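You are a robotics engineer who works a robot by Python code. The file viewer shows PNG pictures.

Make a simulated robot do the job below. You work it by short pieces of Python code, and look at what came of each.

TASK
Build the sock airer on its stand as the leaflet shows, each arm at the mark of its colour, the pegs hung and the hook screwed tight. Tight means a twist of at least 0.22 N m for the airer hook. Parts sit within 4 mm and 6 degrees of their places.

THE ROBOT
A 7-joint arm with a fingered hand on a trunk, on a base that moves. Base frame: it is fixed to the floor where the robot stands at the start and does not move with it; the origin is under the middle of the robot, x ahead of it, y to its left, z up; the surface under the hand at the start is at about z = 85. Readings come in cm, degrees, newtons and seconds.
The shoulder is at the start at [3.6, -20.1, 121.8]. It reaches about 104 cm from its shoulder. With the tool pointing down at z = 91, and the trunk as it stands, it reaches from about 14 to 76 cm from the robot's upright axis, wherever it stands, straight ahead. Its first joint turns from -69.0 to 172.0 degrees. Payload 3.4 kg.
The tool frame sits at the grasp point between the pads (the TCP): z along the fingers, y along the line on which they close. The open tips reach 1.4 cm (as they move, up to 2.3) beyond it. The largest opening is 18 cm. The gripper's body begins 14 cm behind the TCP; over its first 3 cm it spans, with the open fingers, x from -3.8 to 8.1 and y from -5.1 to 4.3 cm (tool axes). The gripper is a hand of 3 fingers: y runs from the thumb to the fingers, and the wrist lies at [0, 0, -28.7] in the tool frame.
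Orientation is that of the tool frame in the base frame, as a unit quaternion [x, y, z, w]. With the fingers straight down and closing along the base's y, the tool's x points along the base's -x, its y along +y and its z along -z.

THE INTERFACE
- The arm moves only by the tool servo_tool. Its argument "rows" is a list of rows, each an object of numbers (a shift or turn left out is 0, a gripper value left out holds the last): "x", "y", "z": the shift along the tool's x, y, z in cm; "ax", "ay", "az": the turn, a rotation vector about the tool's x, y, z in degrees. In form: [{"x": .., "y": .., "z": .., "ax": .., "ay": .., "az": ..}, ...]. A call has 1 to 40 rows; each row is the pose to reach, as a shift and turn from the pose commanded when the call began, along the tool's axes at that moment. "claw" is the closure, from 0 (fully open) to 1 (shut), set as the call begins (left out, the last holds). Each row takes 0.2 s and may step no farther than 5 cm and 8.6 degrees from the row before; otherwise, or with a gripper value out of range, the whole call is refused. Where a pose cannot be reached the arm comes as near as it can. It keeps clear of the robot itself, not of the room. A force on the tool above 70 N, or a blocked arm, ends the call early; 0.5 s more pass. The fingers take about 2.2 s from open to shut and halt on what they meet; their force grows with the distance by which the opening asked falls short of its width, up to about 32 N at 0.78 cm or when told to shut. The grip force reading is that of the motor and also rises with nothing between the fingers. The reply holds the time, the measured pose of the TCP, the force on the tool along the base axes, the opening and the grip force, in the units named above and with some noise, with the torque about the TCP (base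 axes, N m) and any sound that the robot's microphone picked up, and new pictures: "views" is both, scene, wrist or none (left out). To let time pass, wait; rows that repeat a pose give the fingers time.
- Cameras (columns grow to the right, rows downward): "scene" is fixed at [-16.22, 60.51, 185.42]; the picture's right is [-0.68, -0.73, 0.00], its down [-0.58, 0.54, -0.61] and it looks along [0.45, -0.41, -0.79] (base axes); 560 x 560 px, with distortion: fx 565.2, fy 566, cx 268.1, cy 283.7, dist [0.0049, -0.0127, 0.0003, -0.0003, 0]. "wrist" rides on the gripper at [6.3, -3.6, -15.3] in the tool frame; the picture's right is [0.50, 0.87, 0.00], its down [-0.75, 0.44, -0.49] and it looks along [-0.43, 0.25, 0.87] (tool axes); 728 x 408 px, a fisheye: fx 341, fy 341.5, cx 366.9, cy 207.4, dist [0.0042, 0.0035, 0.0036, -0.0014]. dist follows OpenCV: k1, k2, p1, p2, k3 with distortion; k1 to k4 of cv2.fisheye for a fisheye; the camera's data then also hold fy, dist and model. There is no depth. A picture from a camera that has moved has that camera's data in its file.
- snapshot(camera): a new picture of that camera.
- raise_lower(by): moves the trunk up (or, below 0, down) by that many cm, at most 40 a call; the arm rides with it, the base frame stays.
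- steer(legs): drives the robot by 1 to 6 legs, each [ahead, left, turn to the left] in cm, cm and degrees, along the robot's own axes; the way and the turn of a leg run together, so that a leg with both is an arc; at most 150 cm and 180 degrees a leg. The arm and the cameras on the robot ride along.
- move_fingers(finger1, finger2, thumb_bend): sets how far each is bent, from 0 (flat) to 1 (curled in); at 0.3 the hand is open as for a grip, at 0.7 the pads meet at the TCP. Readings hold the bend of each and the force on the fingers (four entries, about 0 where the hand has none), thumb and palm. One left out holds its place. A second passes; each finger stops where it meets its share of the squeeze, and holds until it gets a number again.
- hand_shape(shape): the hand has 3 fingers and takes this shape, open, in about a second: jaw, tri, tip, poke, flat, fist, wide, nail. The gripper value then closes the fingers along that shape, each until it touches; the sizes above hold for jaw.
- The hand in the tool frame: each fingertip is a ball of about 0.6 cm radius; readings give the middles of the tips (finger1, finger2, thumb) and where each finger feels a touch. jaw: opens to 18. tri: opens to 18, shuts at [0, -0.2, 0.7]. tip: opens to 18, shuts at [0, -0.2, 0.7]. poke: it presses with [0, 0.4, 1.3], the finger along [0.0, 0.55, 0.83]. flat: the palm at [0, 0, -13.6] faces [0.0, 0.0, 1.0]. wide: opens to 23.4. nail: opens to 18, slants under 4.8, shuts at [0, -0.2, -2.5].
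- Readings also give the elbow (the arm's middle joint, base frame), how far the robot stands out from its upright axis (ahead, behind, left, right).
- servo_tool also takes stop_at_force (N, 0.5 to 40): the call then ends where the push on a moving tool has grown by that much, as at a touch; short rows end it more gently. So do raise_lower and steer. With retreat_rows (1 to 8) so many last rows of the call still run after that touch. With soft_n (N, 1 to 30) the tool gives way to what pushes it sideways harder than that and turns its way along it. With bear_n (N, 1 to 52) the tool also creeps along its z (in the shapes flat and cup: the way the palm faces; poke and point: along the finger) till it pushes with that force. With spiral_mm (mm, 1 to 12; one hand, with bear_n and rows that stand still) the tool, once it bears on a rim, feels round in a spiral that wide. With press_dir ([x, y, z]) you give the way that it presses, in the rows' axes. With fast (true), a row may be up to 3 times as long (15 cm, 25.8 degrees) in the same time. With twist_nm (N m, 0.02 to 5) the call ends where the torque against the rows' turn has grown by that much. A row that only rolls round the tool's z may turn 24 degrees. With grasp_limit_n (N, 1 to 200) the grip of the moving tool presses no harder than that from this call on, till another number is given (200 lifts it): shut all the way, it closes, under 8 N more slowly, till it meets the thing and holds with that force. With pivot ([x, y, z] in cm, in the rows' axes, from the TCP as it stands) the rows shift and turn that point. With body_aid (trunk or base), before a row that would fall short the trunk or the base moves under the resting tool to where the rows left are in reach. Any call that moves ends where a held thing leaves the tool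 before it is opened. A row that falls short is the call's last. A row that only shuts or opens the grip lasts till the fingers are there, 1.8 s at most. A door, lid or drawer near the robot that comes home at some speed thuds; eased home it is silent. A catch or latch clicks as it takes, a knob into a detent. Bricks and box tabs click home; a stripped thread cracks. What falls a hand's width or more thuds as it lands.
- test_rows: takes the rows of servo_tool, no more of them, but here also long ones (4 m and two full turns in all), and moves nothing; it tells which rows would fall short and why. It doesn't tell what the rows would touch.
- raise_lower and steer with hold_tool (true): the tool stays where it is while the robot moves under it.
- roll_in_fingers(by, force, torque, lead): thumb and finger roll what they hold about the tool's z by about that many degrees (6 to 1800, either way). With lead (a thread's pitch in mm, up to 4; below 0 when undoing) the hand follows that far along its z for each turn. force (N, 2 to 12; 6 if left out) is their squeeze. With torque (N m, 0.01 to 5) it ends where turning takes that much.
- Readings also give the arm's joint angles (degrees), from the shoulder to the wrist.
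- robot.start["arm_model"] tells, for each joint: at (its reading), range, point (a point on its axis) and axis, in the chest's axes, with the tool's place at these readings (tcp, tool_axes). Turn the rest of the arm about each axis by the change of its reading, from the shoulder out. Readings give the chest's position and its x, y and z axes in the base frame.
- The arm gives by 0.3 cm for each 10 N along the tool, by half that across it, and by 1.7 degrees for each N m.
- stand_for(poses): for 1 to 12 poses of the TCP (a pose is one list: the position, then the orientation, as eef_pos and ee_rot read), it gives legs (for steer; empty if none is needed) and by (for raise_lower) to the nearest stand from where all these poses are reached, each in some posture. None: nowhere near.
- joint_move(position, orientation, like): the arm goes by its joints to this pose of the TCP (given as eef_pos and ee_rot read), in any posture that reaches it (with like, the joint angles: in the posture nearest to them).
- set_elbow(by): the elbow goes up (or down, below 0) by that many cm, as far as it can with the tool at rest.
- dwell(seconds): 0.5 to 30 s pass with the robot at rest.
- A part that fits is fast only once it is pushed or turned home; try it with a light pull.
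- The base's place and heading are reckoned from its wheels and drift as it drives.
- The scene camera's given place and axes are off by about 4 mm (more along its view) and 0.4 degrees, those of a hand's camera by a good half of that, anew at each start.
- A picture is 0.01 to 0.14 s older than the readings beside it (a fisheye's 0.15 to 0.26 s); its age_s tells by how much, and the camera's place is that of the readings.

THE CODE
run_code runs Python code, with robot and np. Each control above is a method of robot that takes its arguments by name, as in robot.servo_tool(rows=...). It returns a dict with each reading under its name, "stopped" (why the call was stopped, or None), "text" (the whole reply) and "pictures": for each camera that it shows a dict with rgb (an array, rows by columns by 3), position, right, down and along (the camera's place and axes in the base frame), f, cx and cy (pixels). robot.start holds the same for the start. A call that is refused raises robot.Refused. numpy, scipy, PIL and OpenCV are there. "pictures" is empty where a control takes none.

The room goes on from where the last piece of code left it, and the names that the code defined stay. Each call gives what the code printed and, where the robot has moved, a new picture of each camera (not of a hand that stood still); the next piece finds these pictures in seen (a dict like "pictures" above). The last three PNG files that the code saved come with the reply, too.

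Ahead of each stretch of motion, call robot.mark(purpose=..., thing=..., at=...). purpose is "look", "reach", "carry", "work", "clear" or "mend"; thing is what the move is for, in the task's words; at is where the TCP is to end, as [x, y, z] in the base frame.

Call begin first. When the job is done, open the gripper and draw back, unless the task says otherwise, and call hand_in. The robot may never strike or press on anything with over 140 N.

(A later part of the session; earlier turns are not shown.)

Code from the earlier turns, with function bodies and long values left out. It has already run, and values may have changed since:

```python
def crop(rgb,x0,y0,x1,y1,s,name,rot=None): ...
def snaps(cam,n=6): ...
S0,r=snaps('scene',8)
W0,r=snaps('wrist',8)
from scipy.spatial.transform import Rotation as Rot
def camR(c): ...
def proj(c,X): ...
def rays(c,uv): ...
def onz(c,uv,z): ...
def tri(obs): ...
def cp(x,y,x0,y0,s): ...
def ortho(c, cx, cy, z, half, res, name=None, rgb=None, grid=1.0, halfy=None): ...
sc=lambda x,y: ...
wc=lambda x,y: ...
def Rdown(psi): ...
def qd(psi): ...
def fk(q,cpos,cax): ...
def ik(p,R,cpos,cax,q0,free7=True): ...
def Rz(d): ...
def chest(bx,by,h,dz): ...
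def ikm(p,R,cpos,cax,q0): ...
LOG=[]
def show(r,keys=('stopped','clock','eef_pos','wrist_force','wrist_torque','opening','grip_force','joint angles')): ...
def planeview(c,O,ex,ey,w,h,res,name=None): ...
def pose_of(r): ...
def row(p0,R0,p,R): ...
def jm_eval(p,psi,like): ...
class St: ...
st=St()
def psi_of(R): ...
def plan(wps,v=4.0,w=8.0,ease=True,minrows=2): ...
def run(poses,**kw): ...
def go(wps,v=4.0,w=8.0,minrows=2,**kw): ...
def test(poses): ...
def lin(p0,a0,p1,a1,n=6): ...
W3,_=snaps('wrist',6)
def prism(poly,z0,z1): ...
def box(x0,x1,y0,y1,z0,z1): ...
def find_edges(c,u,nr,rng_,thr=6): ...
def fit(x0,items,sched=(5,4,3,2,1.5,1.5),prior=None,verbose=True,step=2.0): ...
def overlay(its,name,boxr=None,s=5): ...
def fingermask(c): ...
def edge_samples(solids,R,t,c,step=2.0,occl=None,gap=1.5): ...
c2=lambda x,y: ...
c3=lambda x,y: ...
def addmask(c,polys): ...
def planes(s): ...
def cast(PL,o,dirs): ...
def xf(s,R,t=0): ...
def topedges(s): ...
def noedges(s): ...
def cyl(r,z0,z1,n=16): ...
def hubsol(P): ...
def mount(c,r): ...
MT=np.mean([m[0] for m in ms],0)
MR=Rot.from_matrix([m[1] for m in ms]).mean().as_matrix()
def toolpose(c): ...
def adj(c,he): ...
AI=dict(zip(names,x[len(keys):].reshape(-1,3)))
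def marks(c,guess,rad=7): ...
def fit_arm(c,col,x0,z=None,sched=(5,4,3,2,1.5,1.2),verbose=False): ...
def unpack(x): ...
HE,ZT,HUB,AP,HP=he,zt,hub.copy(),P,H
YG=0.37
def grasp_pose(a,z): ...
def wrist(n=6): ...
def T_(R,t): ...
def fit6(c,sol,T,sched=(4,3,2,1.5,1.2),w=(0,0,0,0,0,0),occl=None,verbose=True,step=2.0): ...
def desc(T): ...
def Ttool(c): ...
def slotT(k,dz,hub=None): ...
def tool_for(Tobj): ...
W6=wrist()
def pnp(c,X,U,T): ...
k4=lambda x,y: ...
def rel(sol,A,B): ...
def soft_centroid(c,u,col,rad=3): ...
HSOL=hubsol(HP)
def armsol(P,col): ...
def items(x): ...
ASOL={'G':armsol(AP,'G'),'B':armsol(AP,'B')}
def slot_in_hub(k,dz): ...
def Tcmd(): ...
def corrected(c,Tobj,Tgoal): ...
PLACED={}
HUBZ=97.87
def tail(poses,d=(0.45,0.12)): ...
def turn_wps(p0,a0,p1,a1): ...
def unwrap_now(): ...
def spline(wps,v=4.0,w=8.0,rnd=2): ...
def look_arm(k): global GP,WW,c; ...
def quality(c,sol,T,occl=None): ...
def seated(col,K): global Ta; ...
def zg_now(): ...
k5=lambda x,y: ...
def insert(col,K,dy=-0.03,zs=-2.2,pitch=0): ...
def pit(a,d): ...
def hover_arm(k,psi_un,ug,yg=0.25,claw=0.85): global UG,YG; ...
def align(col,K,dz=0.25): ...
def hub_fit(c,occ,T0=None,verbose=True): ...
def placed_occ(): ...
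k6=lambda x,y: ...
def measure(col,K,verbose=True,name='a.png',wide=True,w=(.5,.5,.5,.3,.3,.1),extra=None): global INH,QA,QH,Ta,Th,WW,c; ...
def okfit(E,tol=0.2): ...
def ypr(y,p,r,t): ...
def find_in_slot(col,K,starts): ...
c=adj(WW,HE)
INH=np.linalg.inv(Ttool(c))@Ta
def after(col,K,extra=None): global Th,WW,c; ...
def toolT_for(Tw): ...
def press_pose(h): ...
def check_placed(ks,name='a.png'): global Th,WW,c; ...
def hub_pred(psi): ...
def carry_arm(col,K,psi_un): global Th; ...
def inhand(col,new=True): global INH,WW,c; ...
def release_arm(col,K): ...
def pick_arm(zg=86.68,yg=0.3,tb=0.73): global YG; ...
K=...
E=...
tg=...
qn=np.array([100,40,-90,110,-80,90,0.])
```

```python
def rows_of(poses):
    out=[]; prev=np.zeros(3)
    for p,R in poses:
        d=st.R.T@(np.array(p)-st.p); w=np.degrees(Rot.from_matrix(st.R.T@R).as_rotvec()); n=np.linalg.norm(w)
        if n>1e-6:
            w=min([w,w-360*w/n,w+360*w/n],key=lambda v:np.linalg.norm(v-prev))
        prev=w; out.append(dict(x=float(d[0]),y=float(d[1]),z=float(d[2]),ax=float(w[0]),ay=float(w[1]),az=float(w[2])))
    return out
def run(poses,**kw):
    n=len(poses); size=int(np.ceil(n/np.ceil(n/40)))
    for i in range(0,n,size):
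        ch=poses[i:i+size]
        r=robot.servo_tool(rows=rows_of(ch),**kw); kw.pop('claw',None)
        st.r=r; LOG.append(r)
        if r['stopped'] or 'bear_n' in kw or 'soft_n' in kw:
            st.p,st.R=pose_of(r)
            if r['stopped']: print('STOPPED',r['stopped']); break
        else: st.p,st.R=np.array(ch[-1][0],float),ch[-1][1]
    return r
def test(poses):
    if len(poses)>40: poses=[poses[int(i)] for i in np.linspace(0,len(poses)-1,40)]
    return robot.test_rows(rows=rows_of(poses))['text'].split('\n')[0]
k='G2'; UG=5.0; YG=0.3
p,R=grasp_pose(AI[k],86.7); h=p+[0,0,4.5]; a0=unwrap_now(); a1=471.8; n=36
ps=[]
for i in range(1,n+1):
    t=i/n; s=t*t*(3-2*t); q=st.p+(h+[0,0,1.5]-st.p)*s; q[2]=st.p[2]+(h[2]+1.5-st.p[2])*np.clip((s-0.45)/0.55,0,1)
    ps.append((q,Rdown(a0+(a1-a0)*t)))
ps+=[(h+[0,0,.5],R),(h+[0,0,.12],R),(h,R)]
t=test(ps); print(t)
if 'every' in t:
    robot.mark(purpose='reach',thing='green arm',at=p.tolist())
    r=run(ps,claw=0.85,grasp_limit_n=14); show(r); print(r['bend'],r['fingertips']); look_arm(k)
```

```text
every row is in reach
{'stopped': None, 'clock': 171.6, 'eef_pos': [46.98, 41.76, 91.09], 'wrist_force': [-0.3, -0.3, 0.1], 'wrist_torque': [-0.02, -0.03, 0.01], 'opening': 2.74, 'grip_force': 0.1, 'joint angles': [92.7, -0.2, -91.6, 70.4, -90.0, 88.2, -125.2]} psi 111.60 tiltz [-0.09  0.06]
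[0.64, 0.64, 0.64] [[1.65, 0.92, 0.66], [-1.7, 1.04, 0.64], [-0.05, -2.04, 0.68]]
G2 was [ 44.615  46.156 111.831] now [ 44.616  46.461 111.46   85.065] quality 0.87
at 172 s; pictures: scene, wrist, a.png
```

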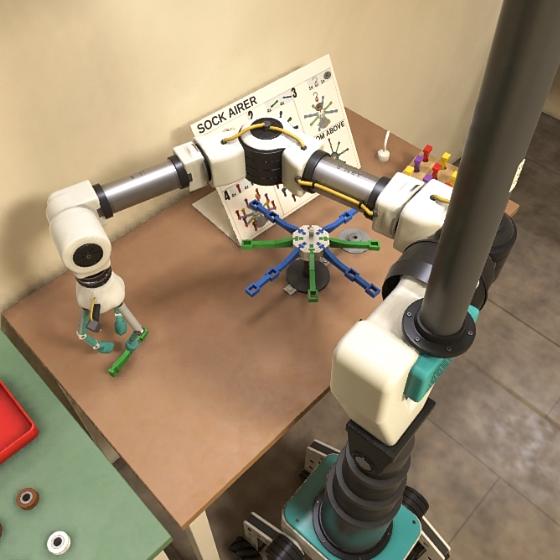

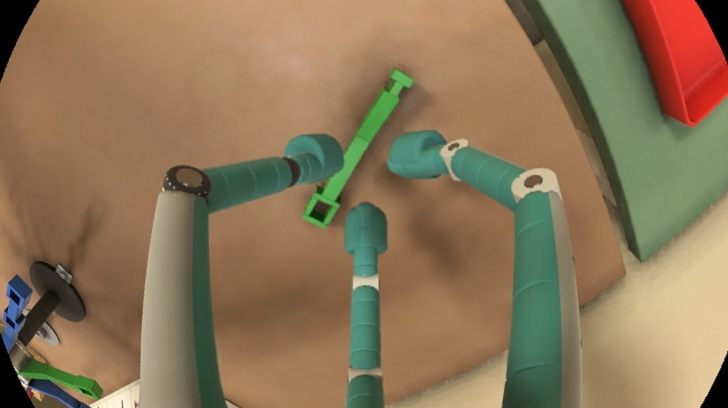

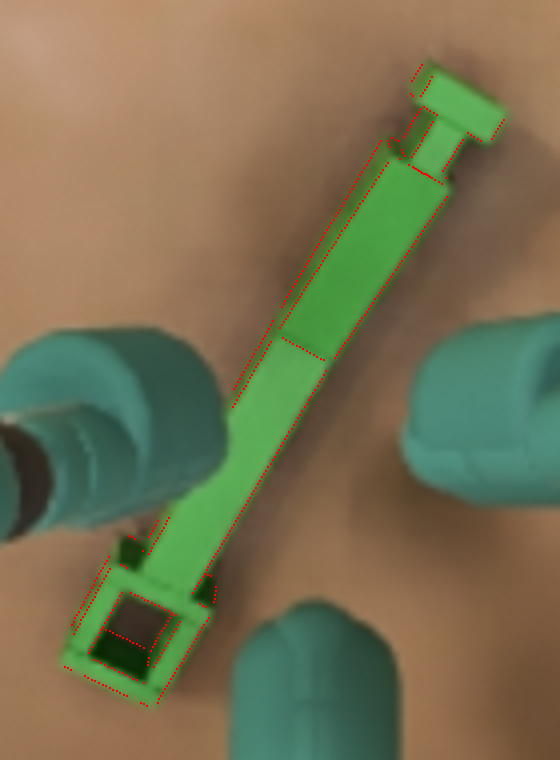

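```python
UG=5.0
if pick_arm(zg_now()):
    q=inhand('G'); K=7
    if q>0.8:
        robot.mark(purpose='carry',thing='green arm',at=[41.3,-5.9,97.1])
        R=Rdown(122)
        r=run(spline([(st.p+[0,0,4],st.R),([46.3,36,104.5],R)],v=3.6,rnd=1)); show(r)
        r=robot.steer(legs=[[-5.2,-30.8,-6]]); st.r=r; print(r['text']); st.p,st.R=pose_of(r)
```

```text
off [-0.178 -0.032  0.085]
{'stopped': None, 'clock': 174.2, 'eef_pos': [46.69, 41.98, 86.66], 'wrist_force': [-1.1, -0.8, -0.3], 'wrist_torque': [-0.02, -0.02, -0.02], 'opening': 2.74, 'grip_force': 0.1, 'joint angles': [89.3, -0.8, -93.7, 69.5, -92.3, 85.1, -125.3]} psi 111.60 tiltz [-0.19  0.13]
[0.1, 0.1, 0.0, 0.0, 0.1, 0.0]
{'opening': 1.06, 'bend': [0.63, 0.63, 0.71], 'fingertips': [[1.67, 1.24, 0.78], [-1.68, 1.39, 0.83], [-0.03, -0.59, 0.69]], 'touch': [[1.67, 0.7, 0.8], [-1.72, 0.8, 0.69], [0.03, -0.27, 0.67]], 'finger forces': [2.2, 2.4, 0.0, 0.0, 4.6, 0.0], 'wrist_force': [-0.3, 0.6, -0.2], 'grip_force': 4.8}
in hand pos [4.938 0.473 1.45 ] yaw 0.48 pitch 0.04 roll -179.06 q 0.94
{'stopped': None, 'clock': 177.5, 'eef_pos': [46.5, 35.98, 104.3], 'wrist_force': [-0.2, 0.8, 0.9], 'wrist_torque': [0.0, 0.0, 0.0], 'opening': 1.06, 'grip_force': 3.8, 'joint angles': [102.1, 7.5, -84.6, 77.9, -82.5, 98.2, -134.7]} psi 121.85 tiltz [-0.3   0.17]
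clock: 180.2
eef_pos: [44.06, -0.66, 104.34]
ee_rot: [0.534, 0.845, 0.001, 0.0]
wrist_force: [-0.9, 0.5, -0.2]
wrist_torque: [0.01, 0.01, 0.0]
opening: 1.06
grip_force: 4.7
shape: fingers
bend: [0.63, 0.63, 0.71]
finger forces: [2.1, 2.1, 0.1, 0.1, 4.5, 0.0]
fingertips: [[1.67, 1.24, 0.78], [-1.68, 1.39, 0.83], [-0.03, -0.59, 0.69]]
touch: [[1.69, 0.73, 0.69], [-1.75, 0.82, 0.66], [0.02, -0.23, 0.74]]
joint angles: [102.2, 7.5, -84.7, 78.1, -82.7, 98.2, -134.5]
elbow: [35.64, -34.83, 128.01]
trunk travel left (down, up): [-32.2, 22.1]
robot x, y, heading: [-5.89, -12.19, -0.6]
stands out: [61.1, 27.6, 27.0, 29.2]
chest position: [-3.87, -12.58, 121.48]
chest axes: [[0.9983, -0.0089, -0.0584], [0.009, 1.0, 0.0021], [0.0584, -0.0026, 0.9983]]
at 180 s; pictures: scene, wrist
```

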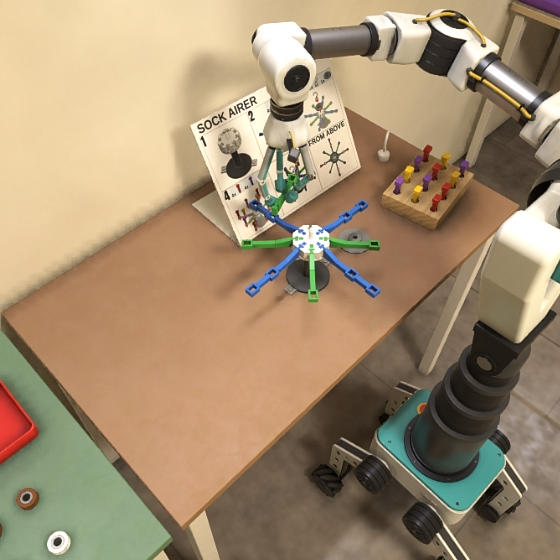

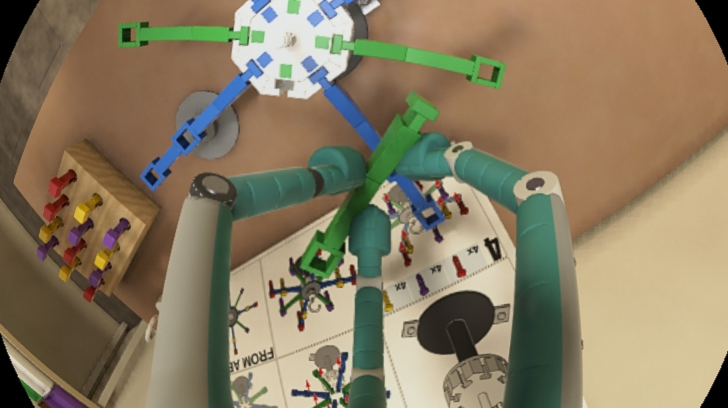

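```python
WW=wrist(); c=adj(WW,HE)
print(onz(c,[(287.5,40)],HUBZ), onz(c,[(286,71),(258,37),(322,42.5)],HUBZ))
g=onz(c,[(258,37),(322,42.5)],HUBZ).mean(0)
def hub_fit(c,occ,T0=None,verbose=True):
    best=None
    for d in ((0,0),(.25,0),(-.25,0),(0,.25),(0,-.25),(.25,.25),(-.25,.25),(.25,-.25),(-.25,-.25)):
        T=T_(T0[:3,:3],T0[:3,3]+[d[0],d[1],0])
        T=fit6(c,HSOL,T,occl=occ,w=(0,0,1,30,30,3),sched=(5,4,3,2),verbose=False,step=2.0)
        T=fit6(c,HSOL,T,occl=occ,w=(0,0,0,3,3,0),sched=(1.5,1.2),verbose=False,step=1.5)
        q=quality(c,HSOL,T,occ)
        if best is None or q>best[0]: best=(q,T)
        if q>0.85: break
    if verbose: print('hub',desc(best[1]),'q %.2f'%best[0])
    return best[1],best[0]
Th,QH=hub_fit(c,placed_occ(),T_(Rz(1),g))
if QH>0.85:
    Th=T_(Rz(psi_of(Th)),Th[:3,3]); T=Th@slot_in_hub(K,0.7)@np.linalg.inv(INH); p,R=T[:3,3],T[:3,:3]
    ps=spline([(p+[0,0,2.2],R),(p+[0,0,.7],R)],v=2.5,w=6,rnd=1)+[(p+[0,0,.25],R),(p+[0,0,.05],R),(p,R)]
    t=test(ps); print(t)
    if 'every' in t:
        r=run(ps); show(r); E=measure('G',K)
```

```text
[[35.849 -0.57  97.87 ]] [[37.376 -1.877 97.87 ]
 [34.457 -1.934 97.87 ]
 [37.323  1.046 97.87 ]]
hub pos [35.828 -0.456 97.821] yaw 0.86 pitch -0.05 roll 0.01 q 1.00
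every row is in reach
{'stopped': None, 'clock': 182.2, 'eef_pos': [41.23, -6.03, 100.08], 'wrist_force': [0.6, 0.4, 0.4], 'wrist_torque': [0.02, 0.03, 0.0], 'opening': 1.06, 'grip_force': 4.4, 'joint angles': [97.9, 17.2, -84.9, 92.9, -85.7, 95.5, -150.6]} psi 136.21 tiltz [0.66 0.72]
hub pos [36.062 -0.315 97.803] yaw 0.85 pitch 0.49 roll 0.45 q 0.99
in hand pos [4.946 0.433 1.446] yaw 0.28 pitch 0.10 roll -177.62 q 0.90
arm in slot frame pos [-0.125  0.059  0.812] yaw 0.03 pitch 0.44 roll 1.55
at 182 s; pictures: scene, wrist, a.png
```

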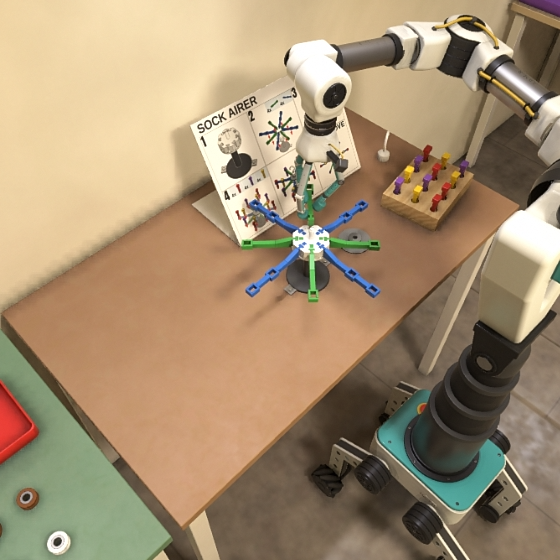

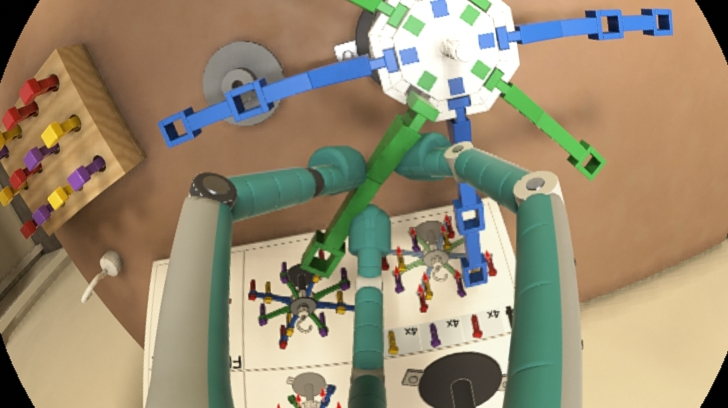

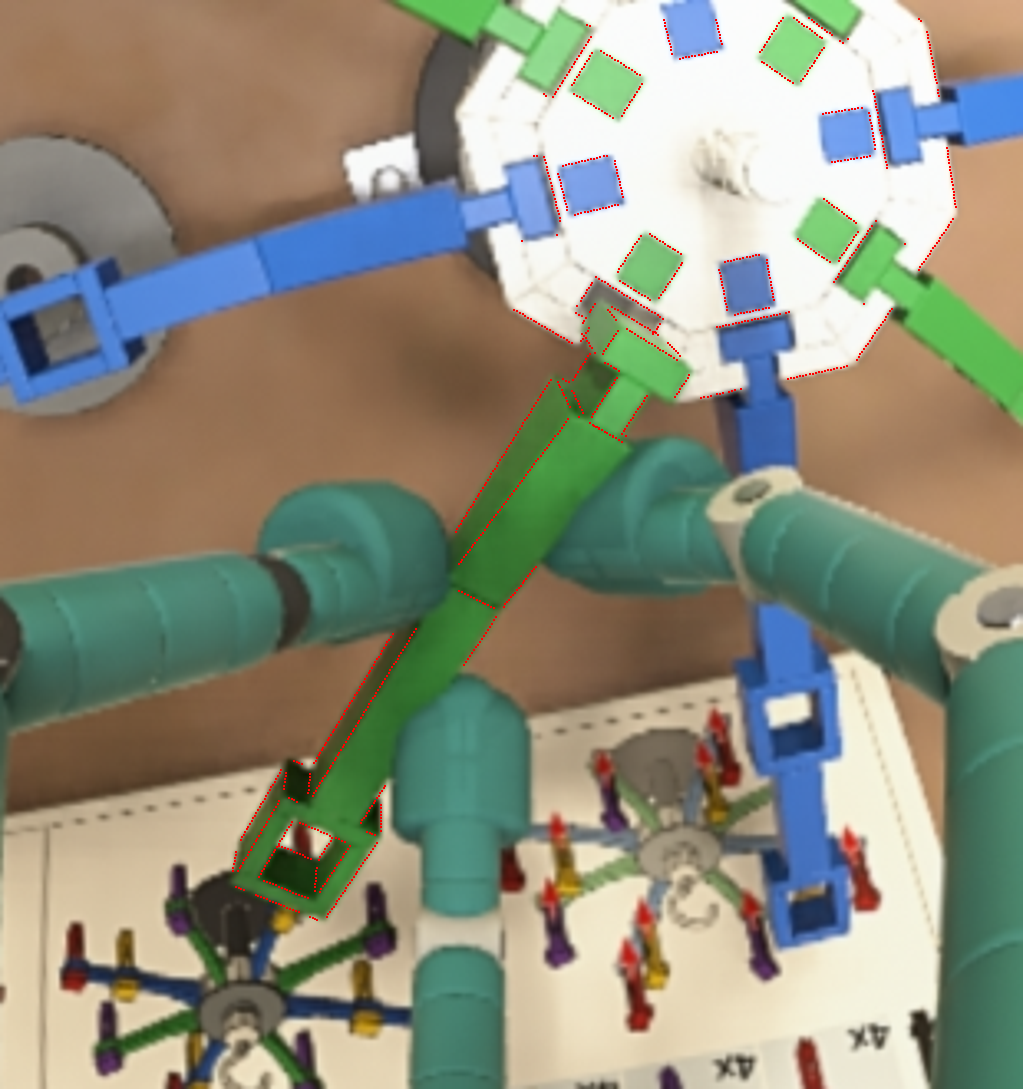

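```python
E=align('G',K,0.2)
if okfit(E,0.16):
    insert('G',K,dy=0,zs=-2.3,pitch=0.3); E=after('G',K)
```

```text
{'stopped': None, 'clock': 183.3, 'eef_pos': [41.09, -5.88, 99.43], 'wrist_force': [0.1, 0.7, -1.0], 'wrist_torque': [0.0, -0.03, -0.02], 'opening': 1.06, 'grip_force': 4.5, 'joint angles': [97.2, 18.1, -84.9, 94.4, -86.9, 94.0, -150.0]} psi 136.06 tiltz [1.45 1.76]
hub pos [35.877 -0.291 97.799] yaw 0.95 pitch 0.32 roll 0.07 q 0.99
in hand pos [4.927 0.442 1.502] yaw 0.31 pitch -0.04 roll -177.39 q 0.91
arm in slot frame pos [-0.06  -0.066 -0.018] yaw 0.02 pitch 0.08 roll 0.16
{'stopped': None, 'clock': 185.1, 'eef_pos': [40.8, -6.06, 97.12], 'wrist_force': [2.1, -1.9, 0.4], 'wrist_torque': [0.01, -0.01, -0.01], 'opening': 1.05, 'grip_force': 4.9, 'joint angles': [95.5, 18.2, -86.1, 95.2, -88.6, 92.5, -149.6]} psi 136.06 tiltz [1.45 1.76]
[[1.7, 1.3, 0.74], [-1.78, 1.36, 0.85], [-0.03, -0.59, 0.69]] [2.5, 2.2, 0.1, 0.1, 4.6, 0.0]
n 608 med|e| 0.18 inl 0.88
seated? pos [ 0.066  0.039 -2.096] yaw -0.23 pitch -0.33 roll 0.29 q 0.90
at 185 s; pictures: scene, wrist, a.png
```

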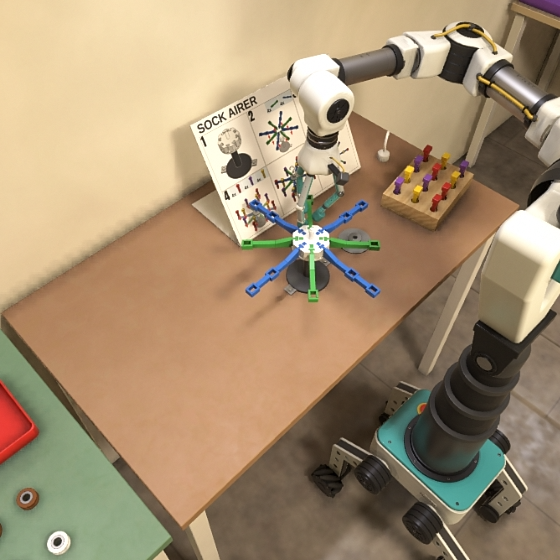

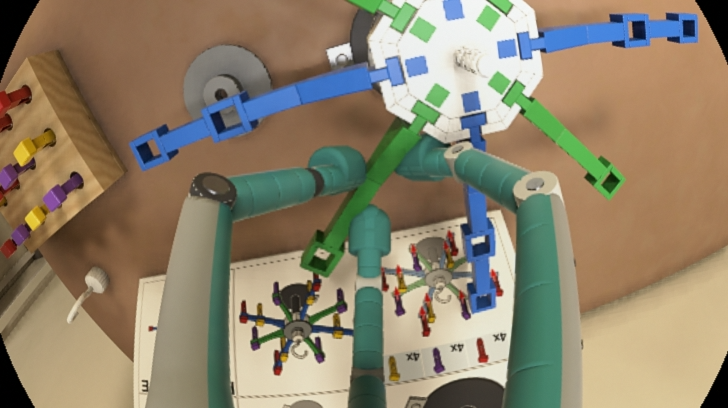

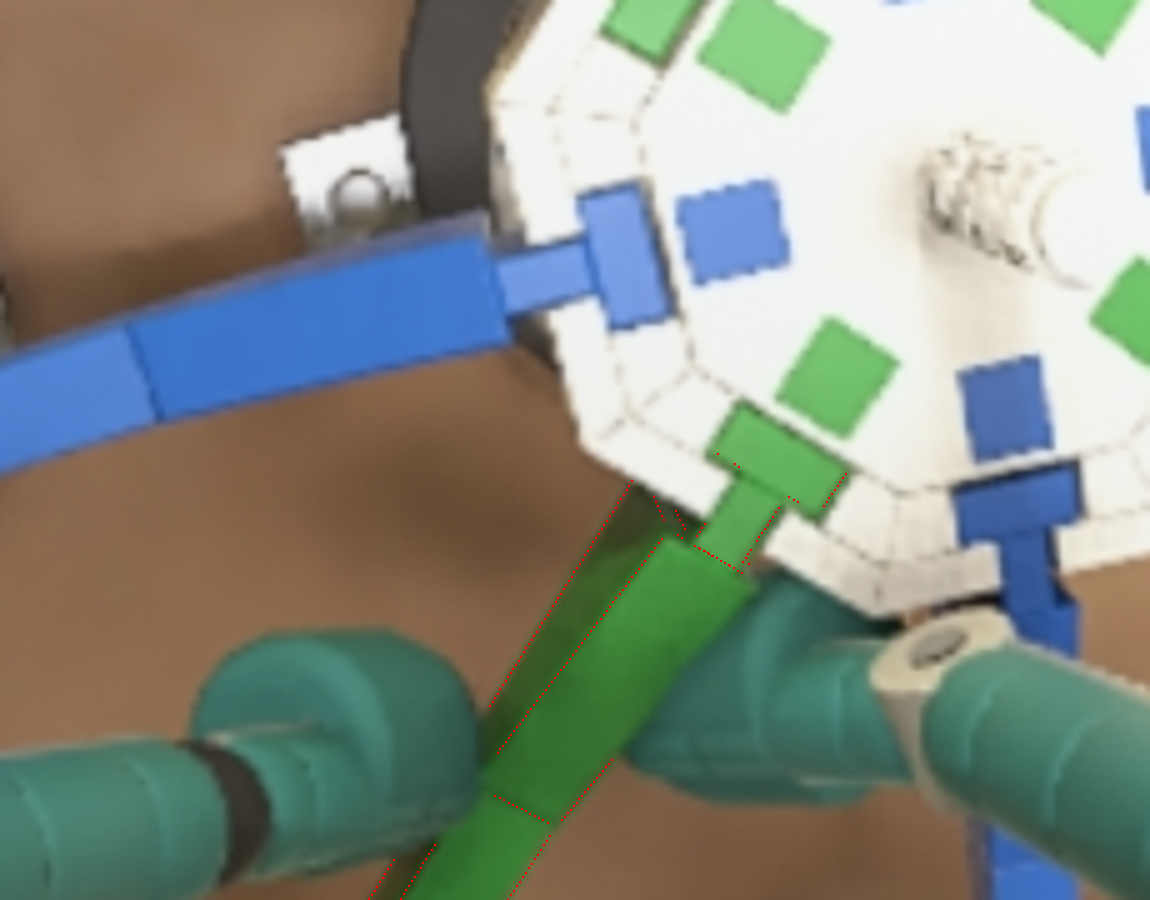

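```python
Wl=WW
release_arm('G',7)
def check_placed(ks,name='a.png'):
    global Th,c,WW
    WW=wrist(); c=adj(WW,HE); occ=placed_occ()
    Th,q=hub_fit(c,occ,T_(Rz(1),np.r_[Th[:2,3],HUBZ+0.2])); its=[(HSOL,Th[:3,:3],Th[:3,3],c,occ)]
    for k in ks:
        cl,Tk=PLACED[k]; oc=rel(HSOL,np.eye(4),Tk)
        T=fit6(c,ASOL[cl],Th@Tk,occl=oc,step=1.0,w=(20,20,1,.5,.3,.1),verbose=False); print(k,desc(np.linalg.inv(Th@slot_in_hub(k,0))@T),'q %.2f'%quality(c,ASOL[cl],T,oc)); its.append((ASOL[cl],T[:3,:3],T[:3,3],c,oc))
    overlay(its,name)
check_placed([6,7,0,1],'a.png')
crop(Wl['rgb'],225,230,520,408,5,'b.png',180)
SS,_=snaps('scene',10); crop(SS['rgb'],325,115,480,265,8,'c.png')
```

```text
[[1.74, 1.13, 0.66], [-1.82, 0.89, 0.7], [0.02, -2.66, 0.68]] [1.3, 0.2, 0.0, 0.0, 0.0, 0.1]
{'stopped': None, 'clock': 187.9, 'eef_pos': [41.32, -5.58, 103.87], 'wrist_force': [-0.2, -0.8, -1.2], 'wrist_torque': [-0.01, -0.01, -0.03], 'opening': 2.27, 'grip_force': 0.2, 'joint angles': [100.8, 15.4, -82.9, 89.7, -83.0, 99.2, -151.4]} psi 136.21 tiltz [ 0.17 -0.19]
hub pos [35.9   -0.294 98.107] yaw 0.84 pitch 0.43 roll 0.02 q 0.99
6 pos [ 0.058 -0.019 -2.084] yaw 0.08 pitch -2.62 roll -0.33 q 0.98
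7 pos [-0.028 -0.046 -2.374] yaw -0.16 pitch -1.82 roll -0.97 q 0.77
0 pos [-0.092 -0.037 -2.472] yaw -0.14 pitch -1.41 roll 0.07 q 0.86
1 pos [-0.157 -0.036 -2.56 ] yaw 0.12 pitch -1.23 roll -0.30 q 0.95
at 188 s; pictures: scene, wrist, a.png, b.png, c.png
```

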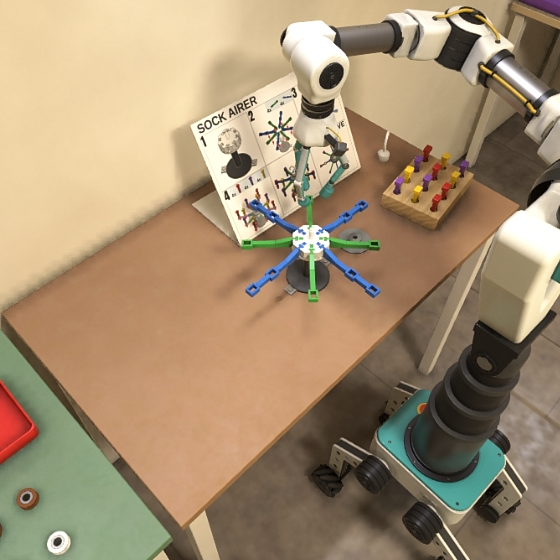

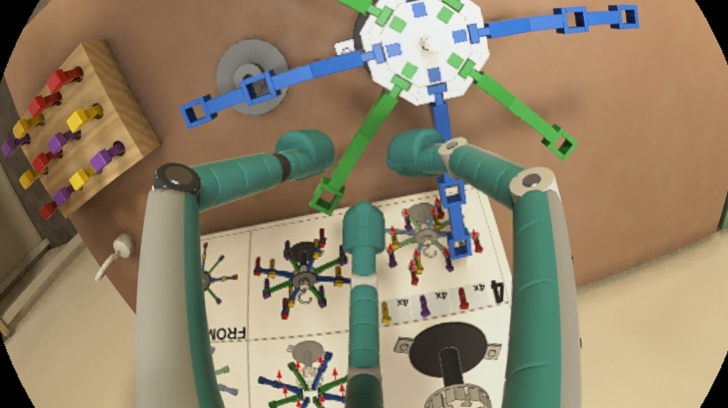

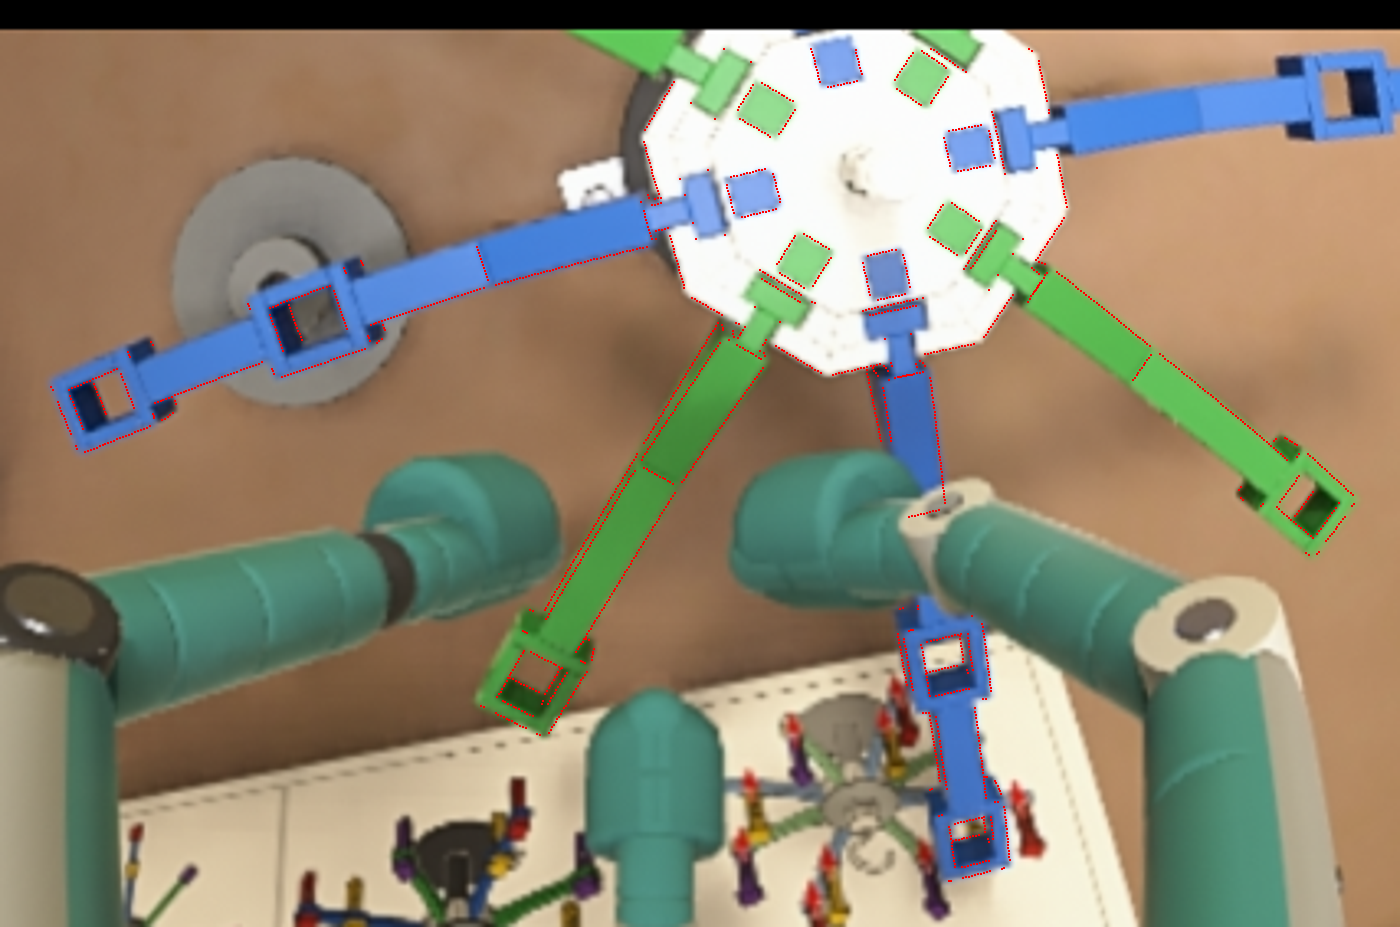

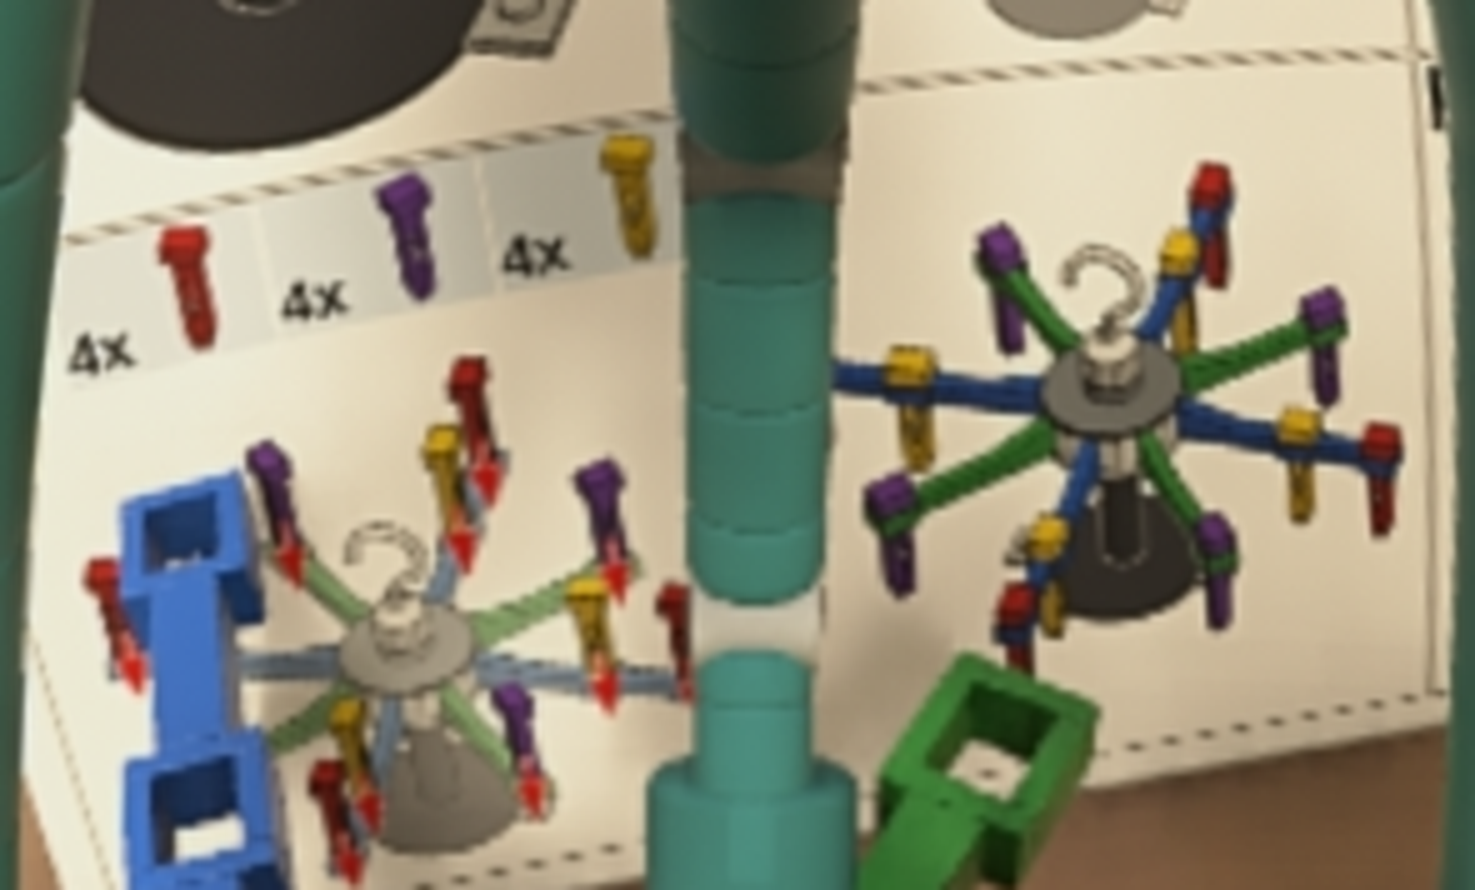

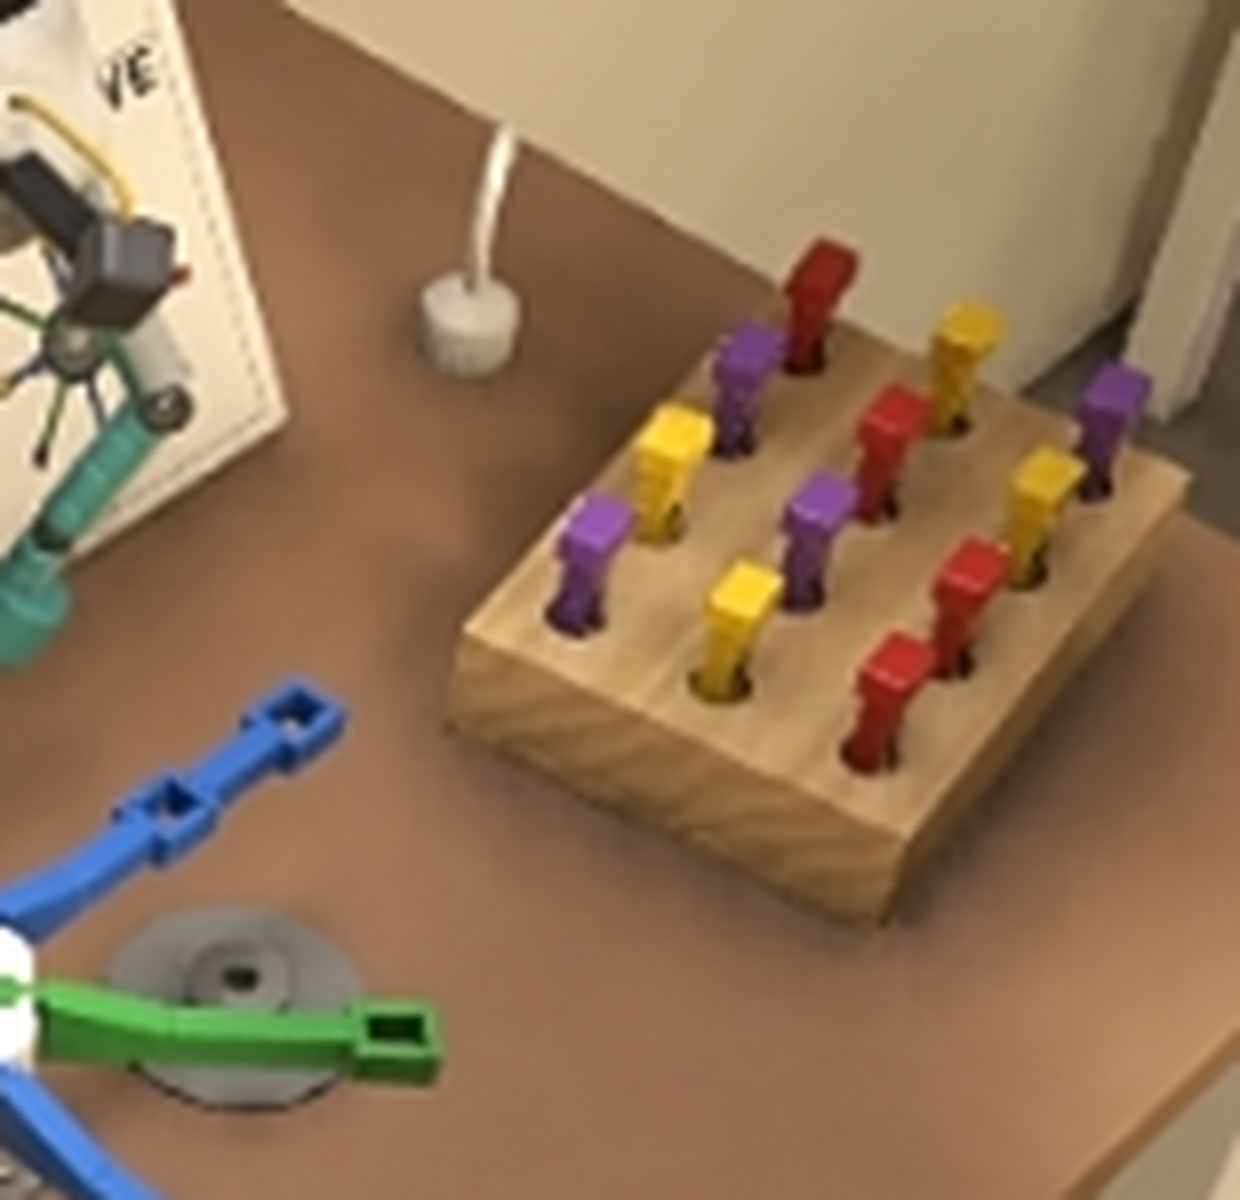

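```python
ct=dict(W3); ct.update(position=MT,right=MR[:,0],down=MR[:,1],along=MR[:,2])
def onplane(c,uv,n,d=0):
    v=rays(c,uv); t=(d-c['position']@n)/(v@n); return c['position']+v*t[:,None]
n1=np.array([-.5,.866,0]); e1=np.array([.866,.5,0])
for nm,uv in (('open4',[(405,152),(430,150),(468,156),(543,194),(555,300),(548,400)]),('open18',[(548,95),(566,115),(594,185),(585,300),(565,400)])):
    X=onplane(ct,uv,n1); print(nm,np.c_[X@e1,X[:,2]].round(1).tolist())
def ring(r,z0,z1,n=32):
    s=cyl(r,z0,z1,n); return (s[0],s[1],[(i,(i+1)%n) for i in range(n)]+[(n+i,n+(i+1)%n) for i in range(n)])
def edge_samples(solids,R,t,c,step=2.0,occl=None,gap=1.5):
    V=np.concatenate([s[0] for s in solids]); off=np.r_[0,np.cumsum([len(s[0]) for s in solids])]
    E=[(a+off[k],b+off[k],len(s[0])>=32) for k,s in enumerate(solids) for a,b in s[2]]
    U=proj(c,V@R.T+t); A=[];B=[];Fr=[]
    for a,b,rd in E:
        l=np.linalg.norm(U[a]-U[b])
        if rd: n=max(1,int(l/step)); fr=(np.arange(n)+.5)/n
        else:
            if l<3.5: continue
            n=max(1,int((l-3)/step)+1); fr=(1.5+(np.arange(n)+.5)/n*(l-3))/l
        A+= [a]*n; B+=[b]*n; Fr+=list(fr)
    A=np.array(A,int);B=np.array(B,int);Fr=np.array(Fr)
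    if len(A)==0: return A,B,Fr,np.zeros((0,2)),np.zeros((0,2))
    X=V[A]+(V[B]-V[A])*Fr[:,None]; d=V[B]-V[A]; d/=np.linalg.norm(d,axis=1)[:,None]
    u=proj(c,X@R.T+t); tg=proj(c,(X+0.01*d)@R.T+t)-u; tg/=np.linalg.norm(tg,axis=1)[:,None]; nr=np.c_[-tg[:,1],tg[:,0]]
    PL=[planes(s) for s in solids]+([planes(s) for s in occl] if occl else []); o=R.T@(c['position']-t); dist=np.linalg.norm(X-o,axis=1)
    Ri=np.linalg.inv(camR(c))@np.linalg.inv(camR(c)).T
    def hit(k): return cast(PL,o,rays(c,u+k*nr)@Ri@R)
    def differ(h1,h2): return (np.isinf(h1[0])!=np.isinf(h2[0]))|(np.abs(h1[1]-h2[1])[:,:3].max(1)>0.22)|(np.abs(h1[1]-h2[1])[:,3:].max(1)>0.12)
    h1=hit(0.05); h2=hit(-0.05)
    ok=differ(h1,h2)&(np.abs(np.minimum(h1[0],h2[0])-dist)<0.12)
    ok&=~differ(h1,hit(gap)); ok&=~differ(h2,hit(-gap))
    H,W=c['rgb'].shape[:2]; ok&=(u[:,0]>5)&(u[:,0]<W-5)&(u[:,1]>5)&(u[:,1]<H-5)
    if c.get('mask') is not None:
        ok&=~c['mask'][np.clip(u[:,1].round().astype(int),0,H-1),np.clip(u[:,0].round().astype(int),0,W-1)]
    return A[ok],B[ok],Fr[ok],u[ok],nr[ok]
def capsol(P): return [ring(P[0],0,P[1],48),ring(P[2],P[1],P[3],32),topedges(cyl(P[4],P[3]-.1,P[3]+.005,16))+(1,)]
W0['mask']=None; S0['mask']=None; c0=adj(W0,HE)
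def items(x):
    S=capsol(x[:5]); return [(S,np.eye(3),np.r_[x[5:7],85.1],c0),(S,np.eye(3),np.r_[x[7:9],84.8],S0)]
x=fit([3.95,.3,1.5,1.3,.55,35.9,-16,36,-15.85],items,sched=(3,2,1.5,1.2,1.2),step=1.0); print(x); CP=x[:5].copy()
overlay(items(x)[:1],'a.png',s=10); overlay(items(x)[1:],'b.png',s=12)
crop(W6['rgb'],385,165,480,240,11,'c.png')
```

```text
open4 [[2.4, 1.3], [3.6, -0.1], [4.9, -2.5], [6.1, -7.1], [4.8, -10.7], [3.8, -12.8]]
open18 [[10.0, -0.5], [9.4, -3.2], [7.5, -7.9], [5.3, -11.1], [4.1, -13.0]]
n 212 med|e| 0.10 inl 0.99
[  3.925   0.527   1.499   1.566   0.544  35.808 -15.843  35.785 -15.496]
at 188 s; pictures: a.png, b.png, c.png
```

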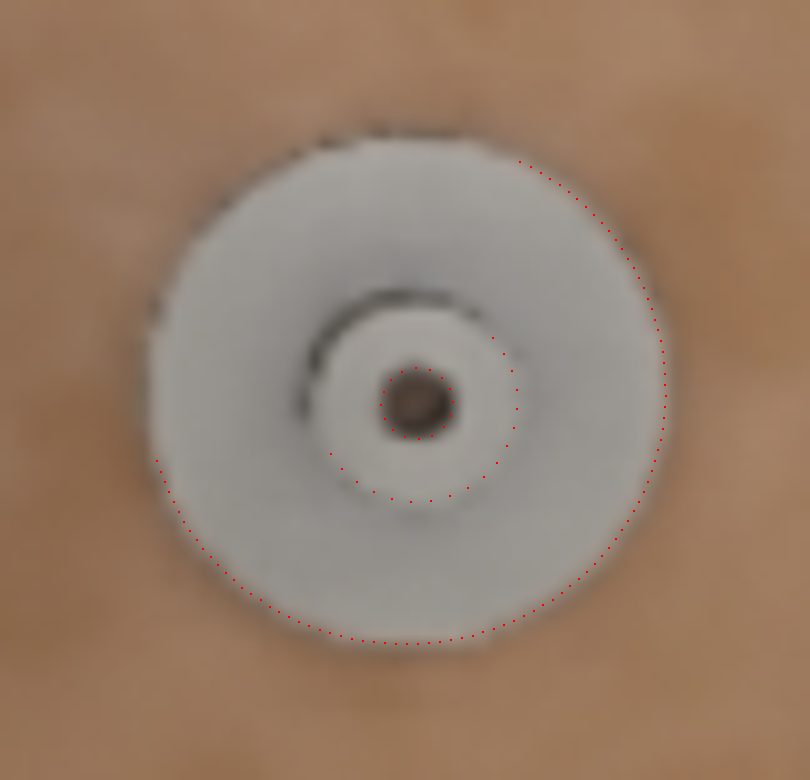

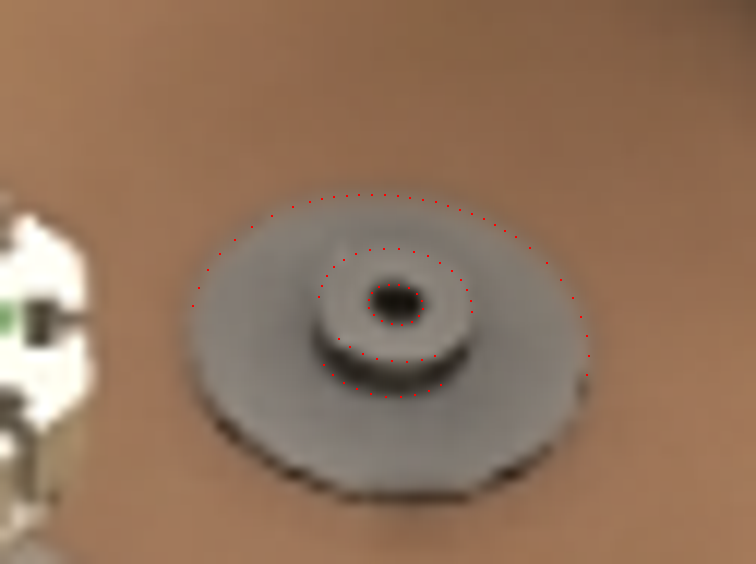

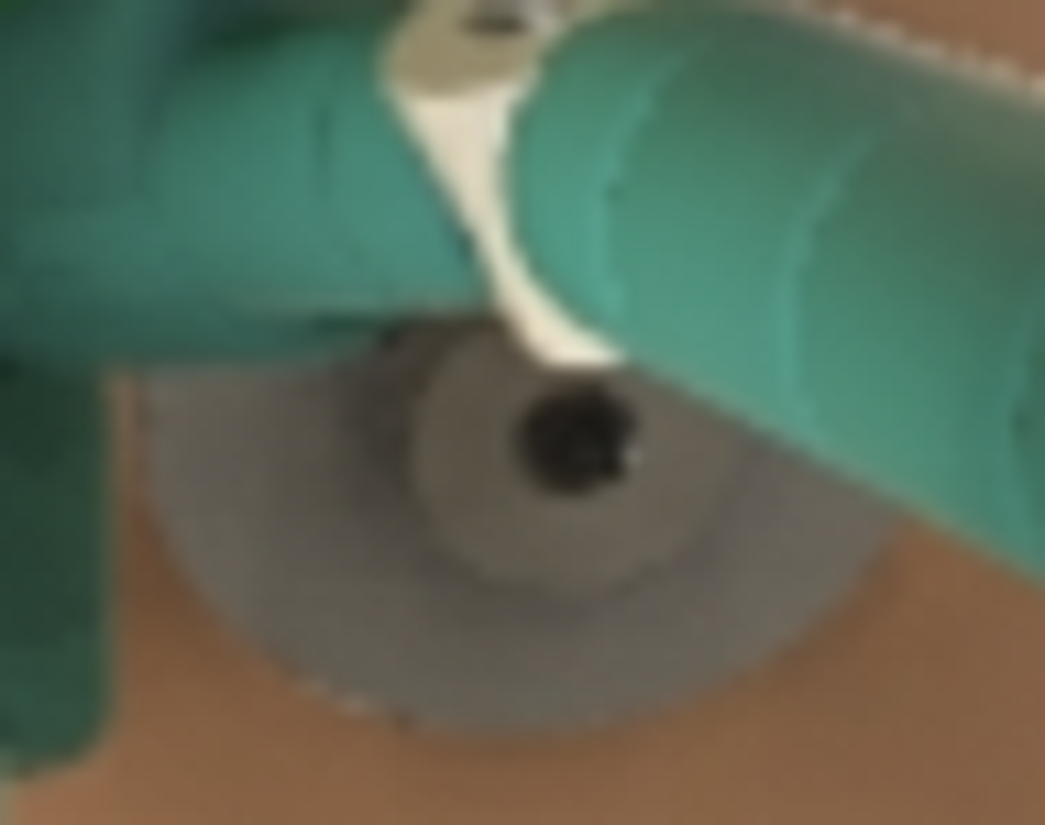

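```python
CP=np.array([3.95,0.45,1.5,1.5,0.55]); CSOL=capsol(CP)
def arms_occ(Tref): return [s for k,(cl,Tk) in PLACED.items() for s in rel(ASOL[cl],Th@Tk,Tref)]
def fit_cap_table(c,g):
    T1=T_(np.eye(3),g); oc=arms_occ(T1)
    x=fit(g,lambda x:[(CSOL,np.eye(3),x,c,oc)],sched=(5,4,3,2,1.5,1.2),step=1.0,prior=lambda x:[(x[2]-g[2])*10]); print('cap',x,'q %.2f'%quality(c,CSOL,T_(np.eye(3),x),oc))
    overlay([(CSOL,np.eye(3),x,c,oc)],'a.png',s=8); return x
xc=fit_cap_table(c,np.array([35.7,-15.9,85.4]))
h=np.r_[xc[:2],100.2]; R=Rdown(78)
robot.mark(purpose='reach',thing='cap',at=[xc[0],xc[1],86.9])
ps=spline([(h+[0,0,2.2],R),(h+[0,0,.5],R)],v=3,rnd=1)+[(h+[0,0,.12],R),(h,R)]
t=test(ps+[(h-[0,0,14],R),(h+[0,-8,-8],R)]); print(t)
if 'every' in t:
    r=run(ps,claw=0.55,grasp_limit_n=10); show(r); print(r['fingertips'])
    WW=wrist(); c=adj(WW,HE); Th,QH=hub_fit(c,placed_occ(),T_(Rz(.9),np.r_[Th[:2,3],HUBZ]))
    xc=fit_cap_table(c,np.r_[xc[:2],85.15])
```

```text
n 144 med|e| 0.21 inl 0.84
cap [ 35.523 -15.993  84.946] q 0.82
every row is in reach
{'stopped': None, 'clock': 190.4, 'eef_pos': [35.72, -15.92, 100.24], 'wrist_force': [1.0, 0.2, -0.3], 'wrist_torque': [0.03, 0.01, 0.02], 'opening': 8.04, 'grip_force': 0.1, 'joint angles': [99.1, 32.5, -85.8, 110.3, -82.8, 95.6, -90.2]} psi 78.14 tiltz [-0.19 -0.31]
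[[4.0, 2.32, 0.74], [-3.94, 2.42, 0.75], [-0.04, -4.73, 0.7]]
Traceback (most recent call last):
  File "code82", line 9, in hub_fit
    T=fit6(c,HSOL,T,occl=occ,w=(0,0,1,30,30,3),sched=(5,4,3,2),verbose=False,step=2.0)
  File "code30", line 6, in fit6
    x=fit(np.zeros(6),lambda x:[(sol,*mk(x),c,occl)],sched=sched,prior=lambda x:x*w,verbose=verbose,step=step)
  File "code20", line 87, in fit
    e=f(x,False)
  File "code20", line 85, in f
    return np.concatenate(out)
           ~~~~~~~~~~~~~~^^^^^
ValueError: need at least one array to concatenate
at 190 s; pictures: scene, wrist, a.png
```

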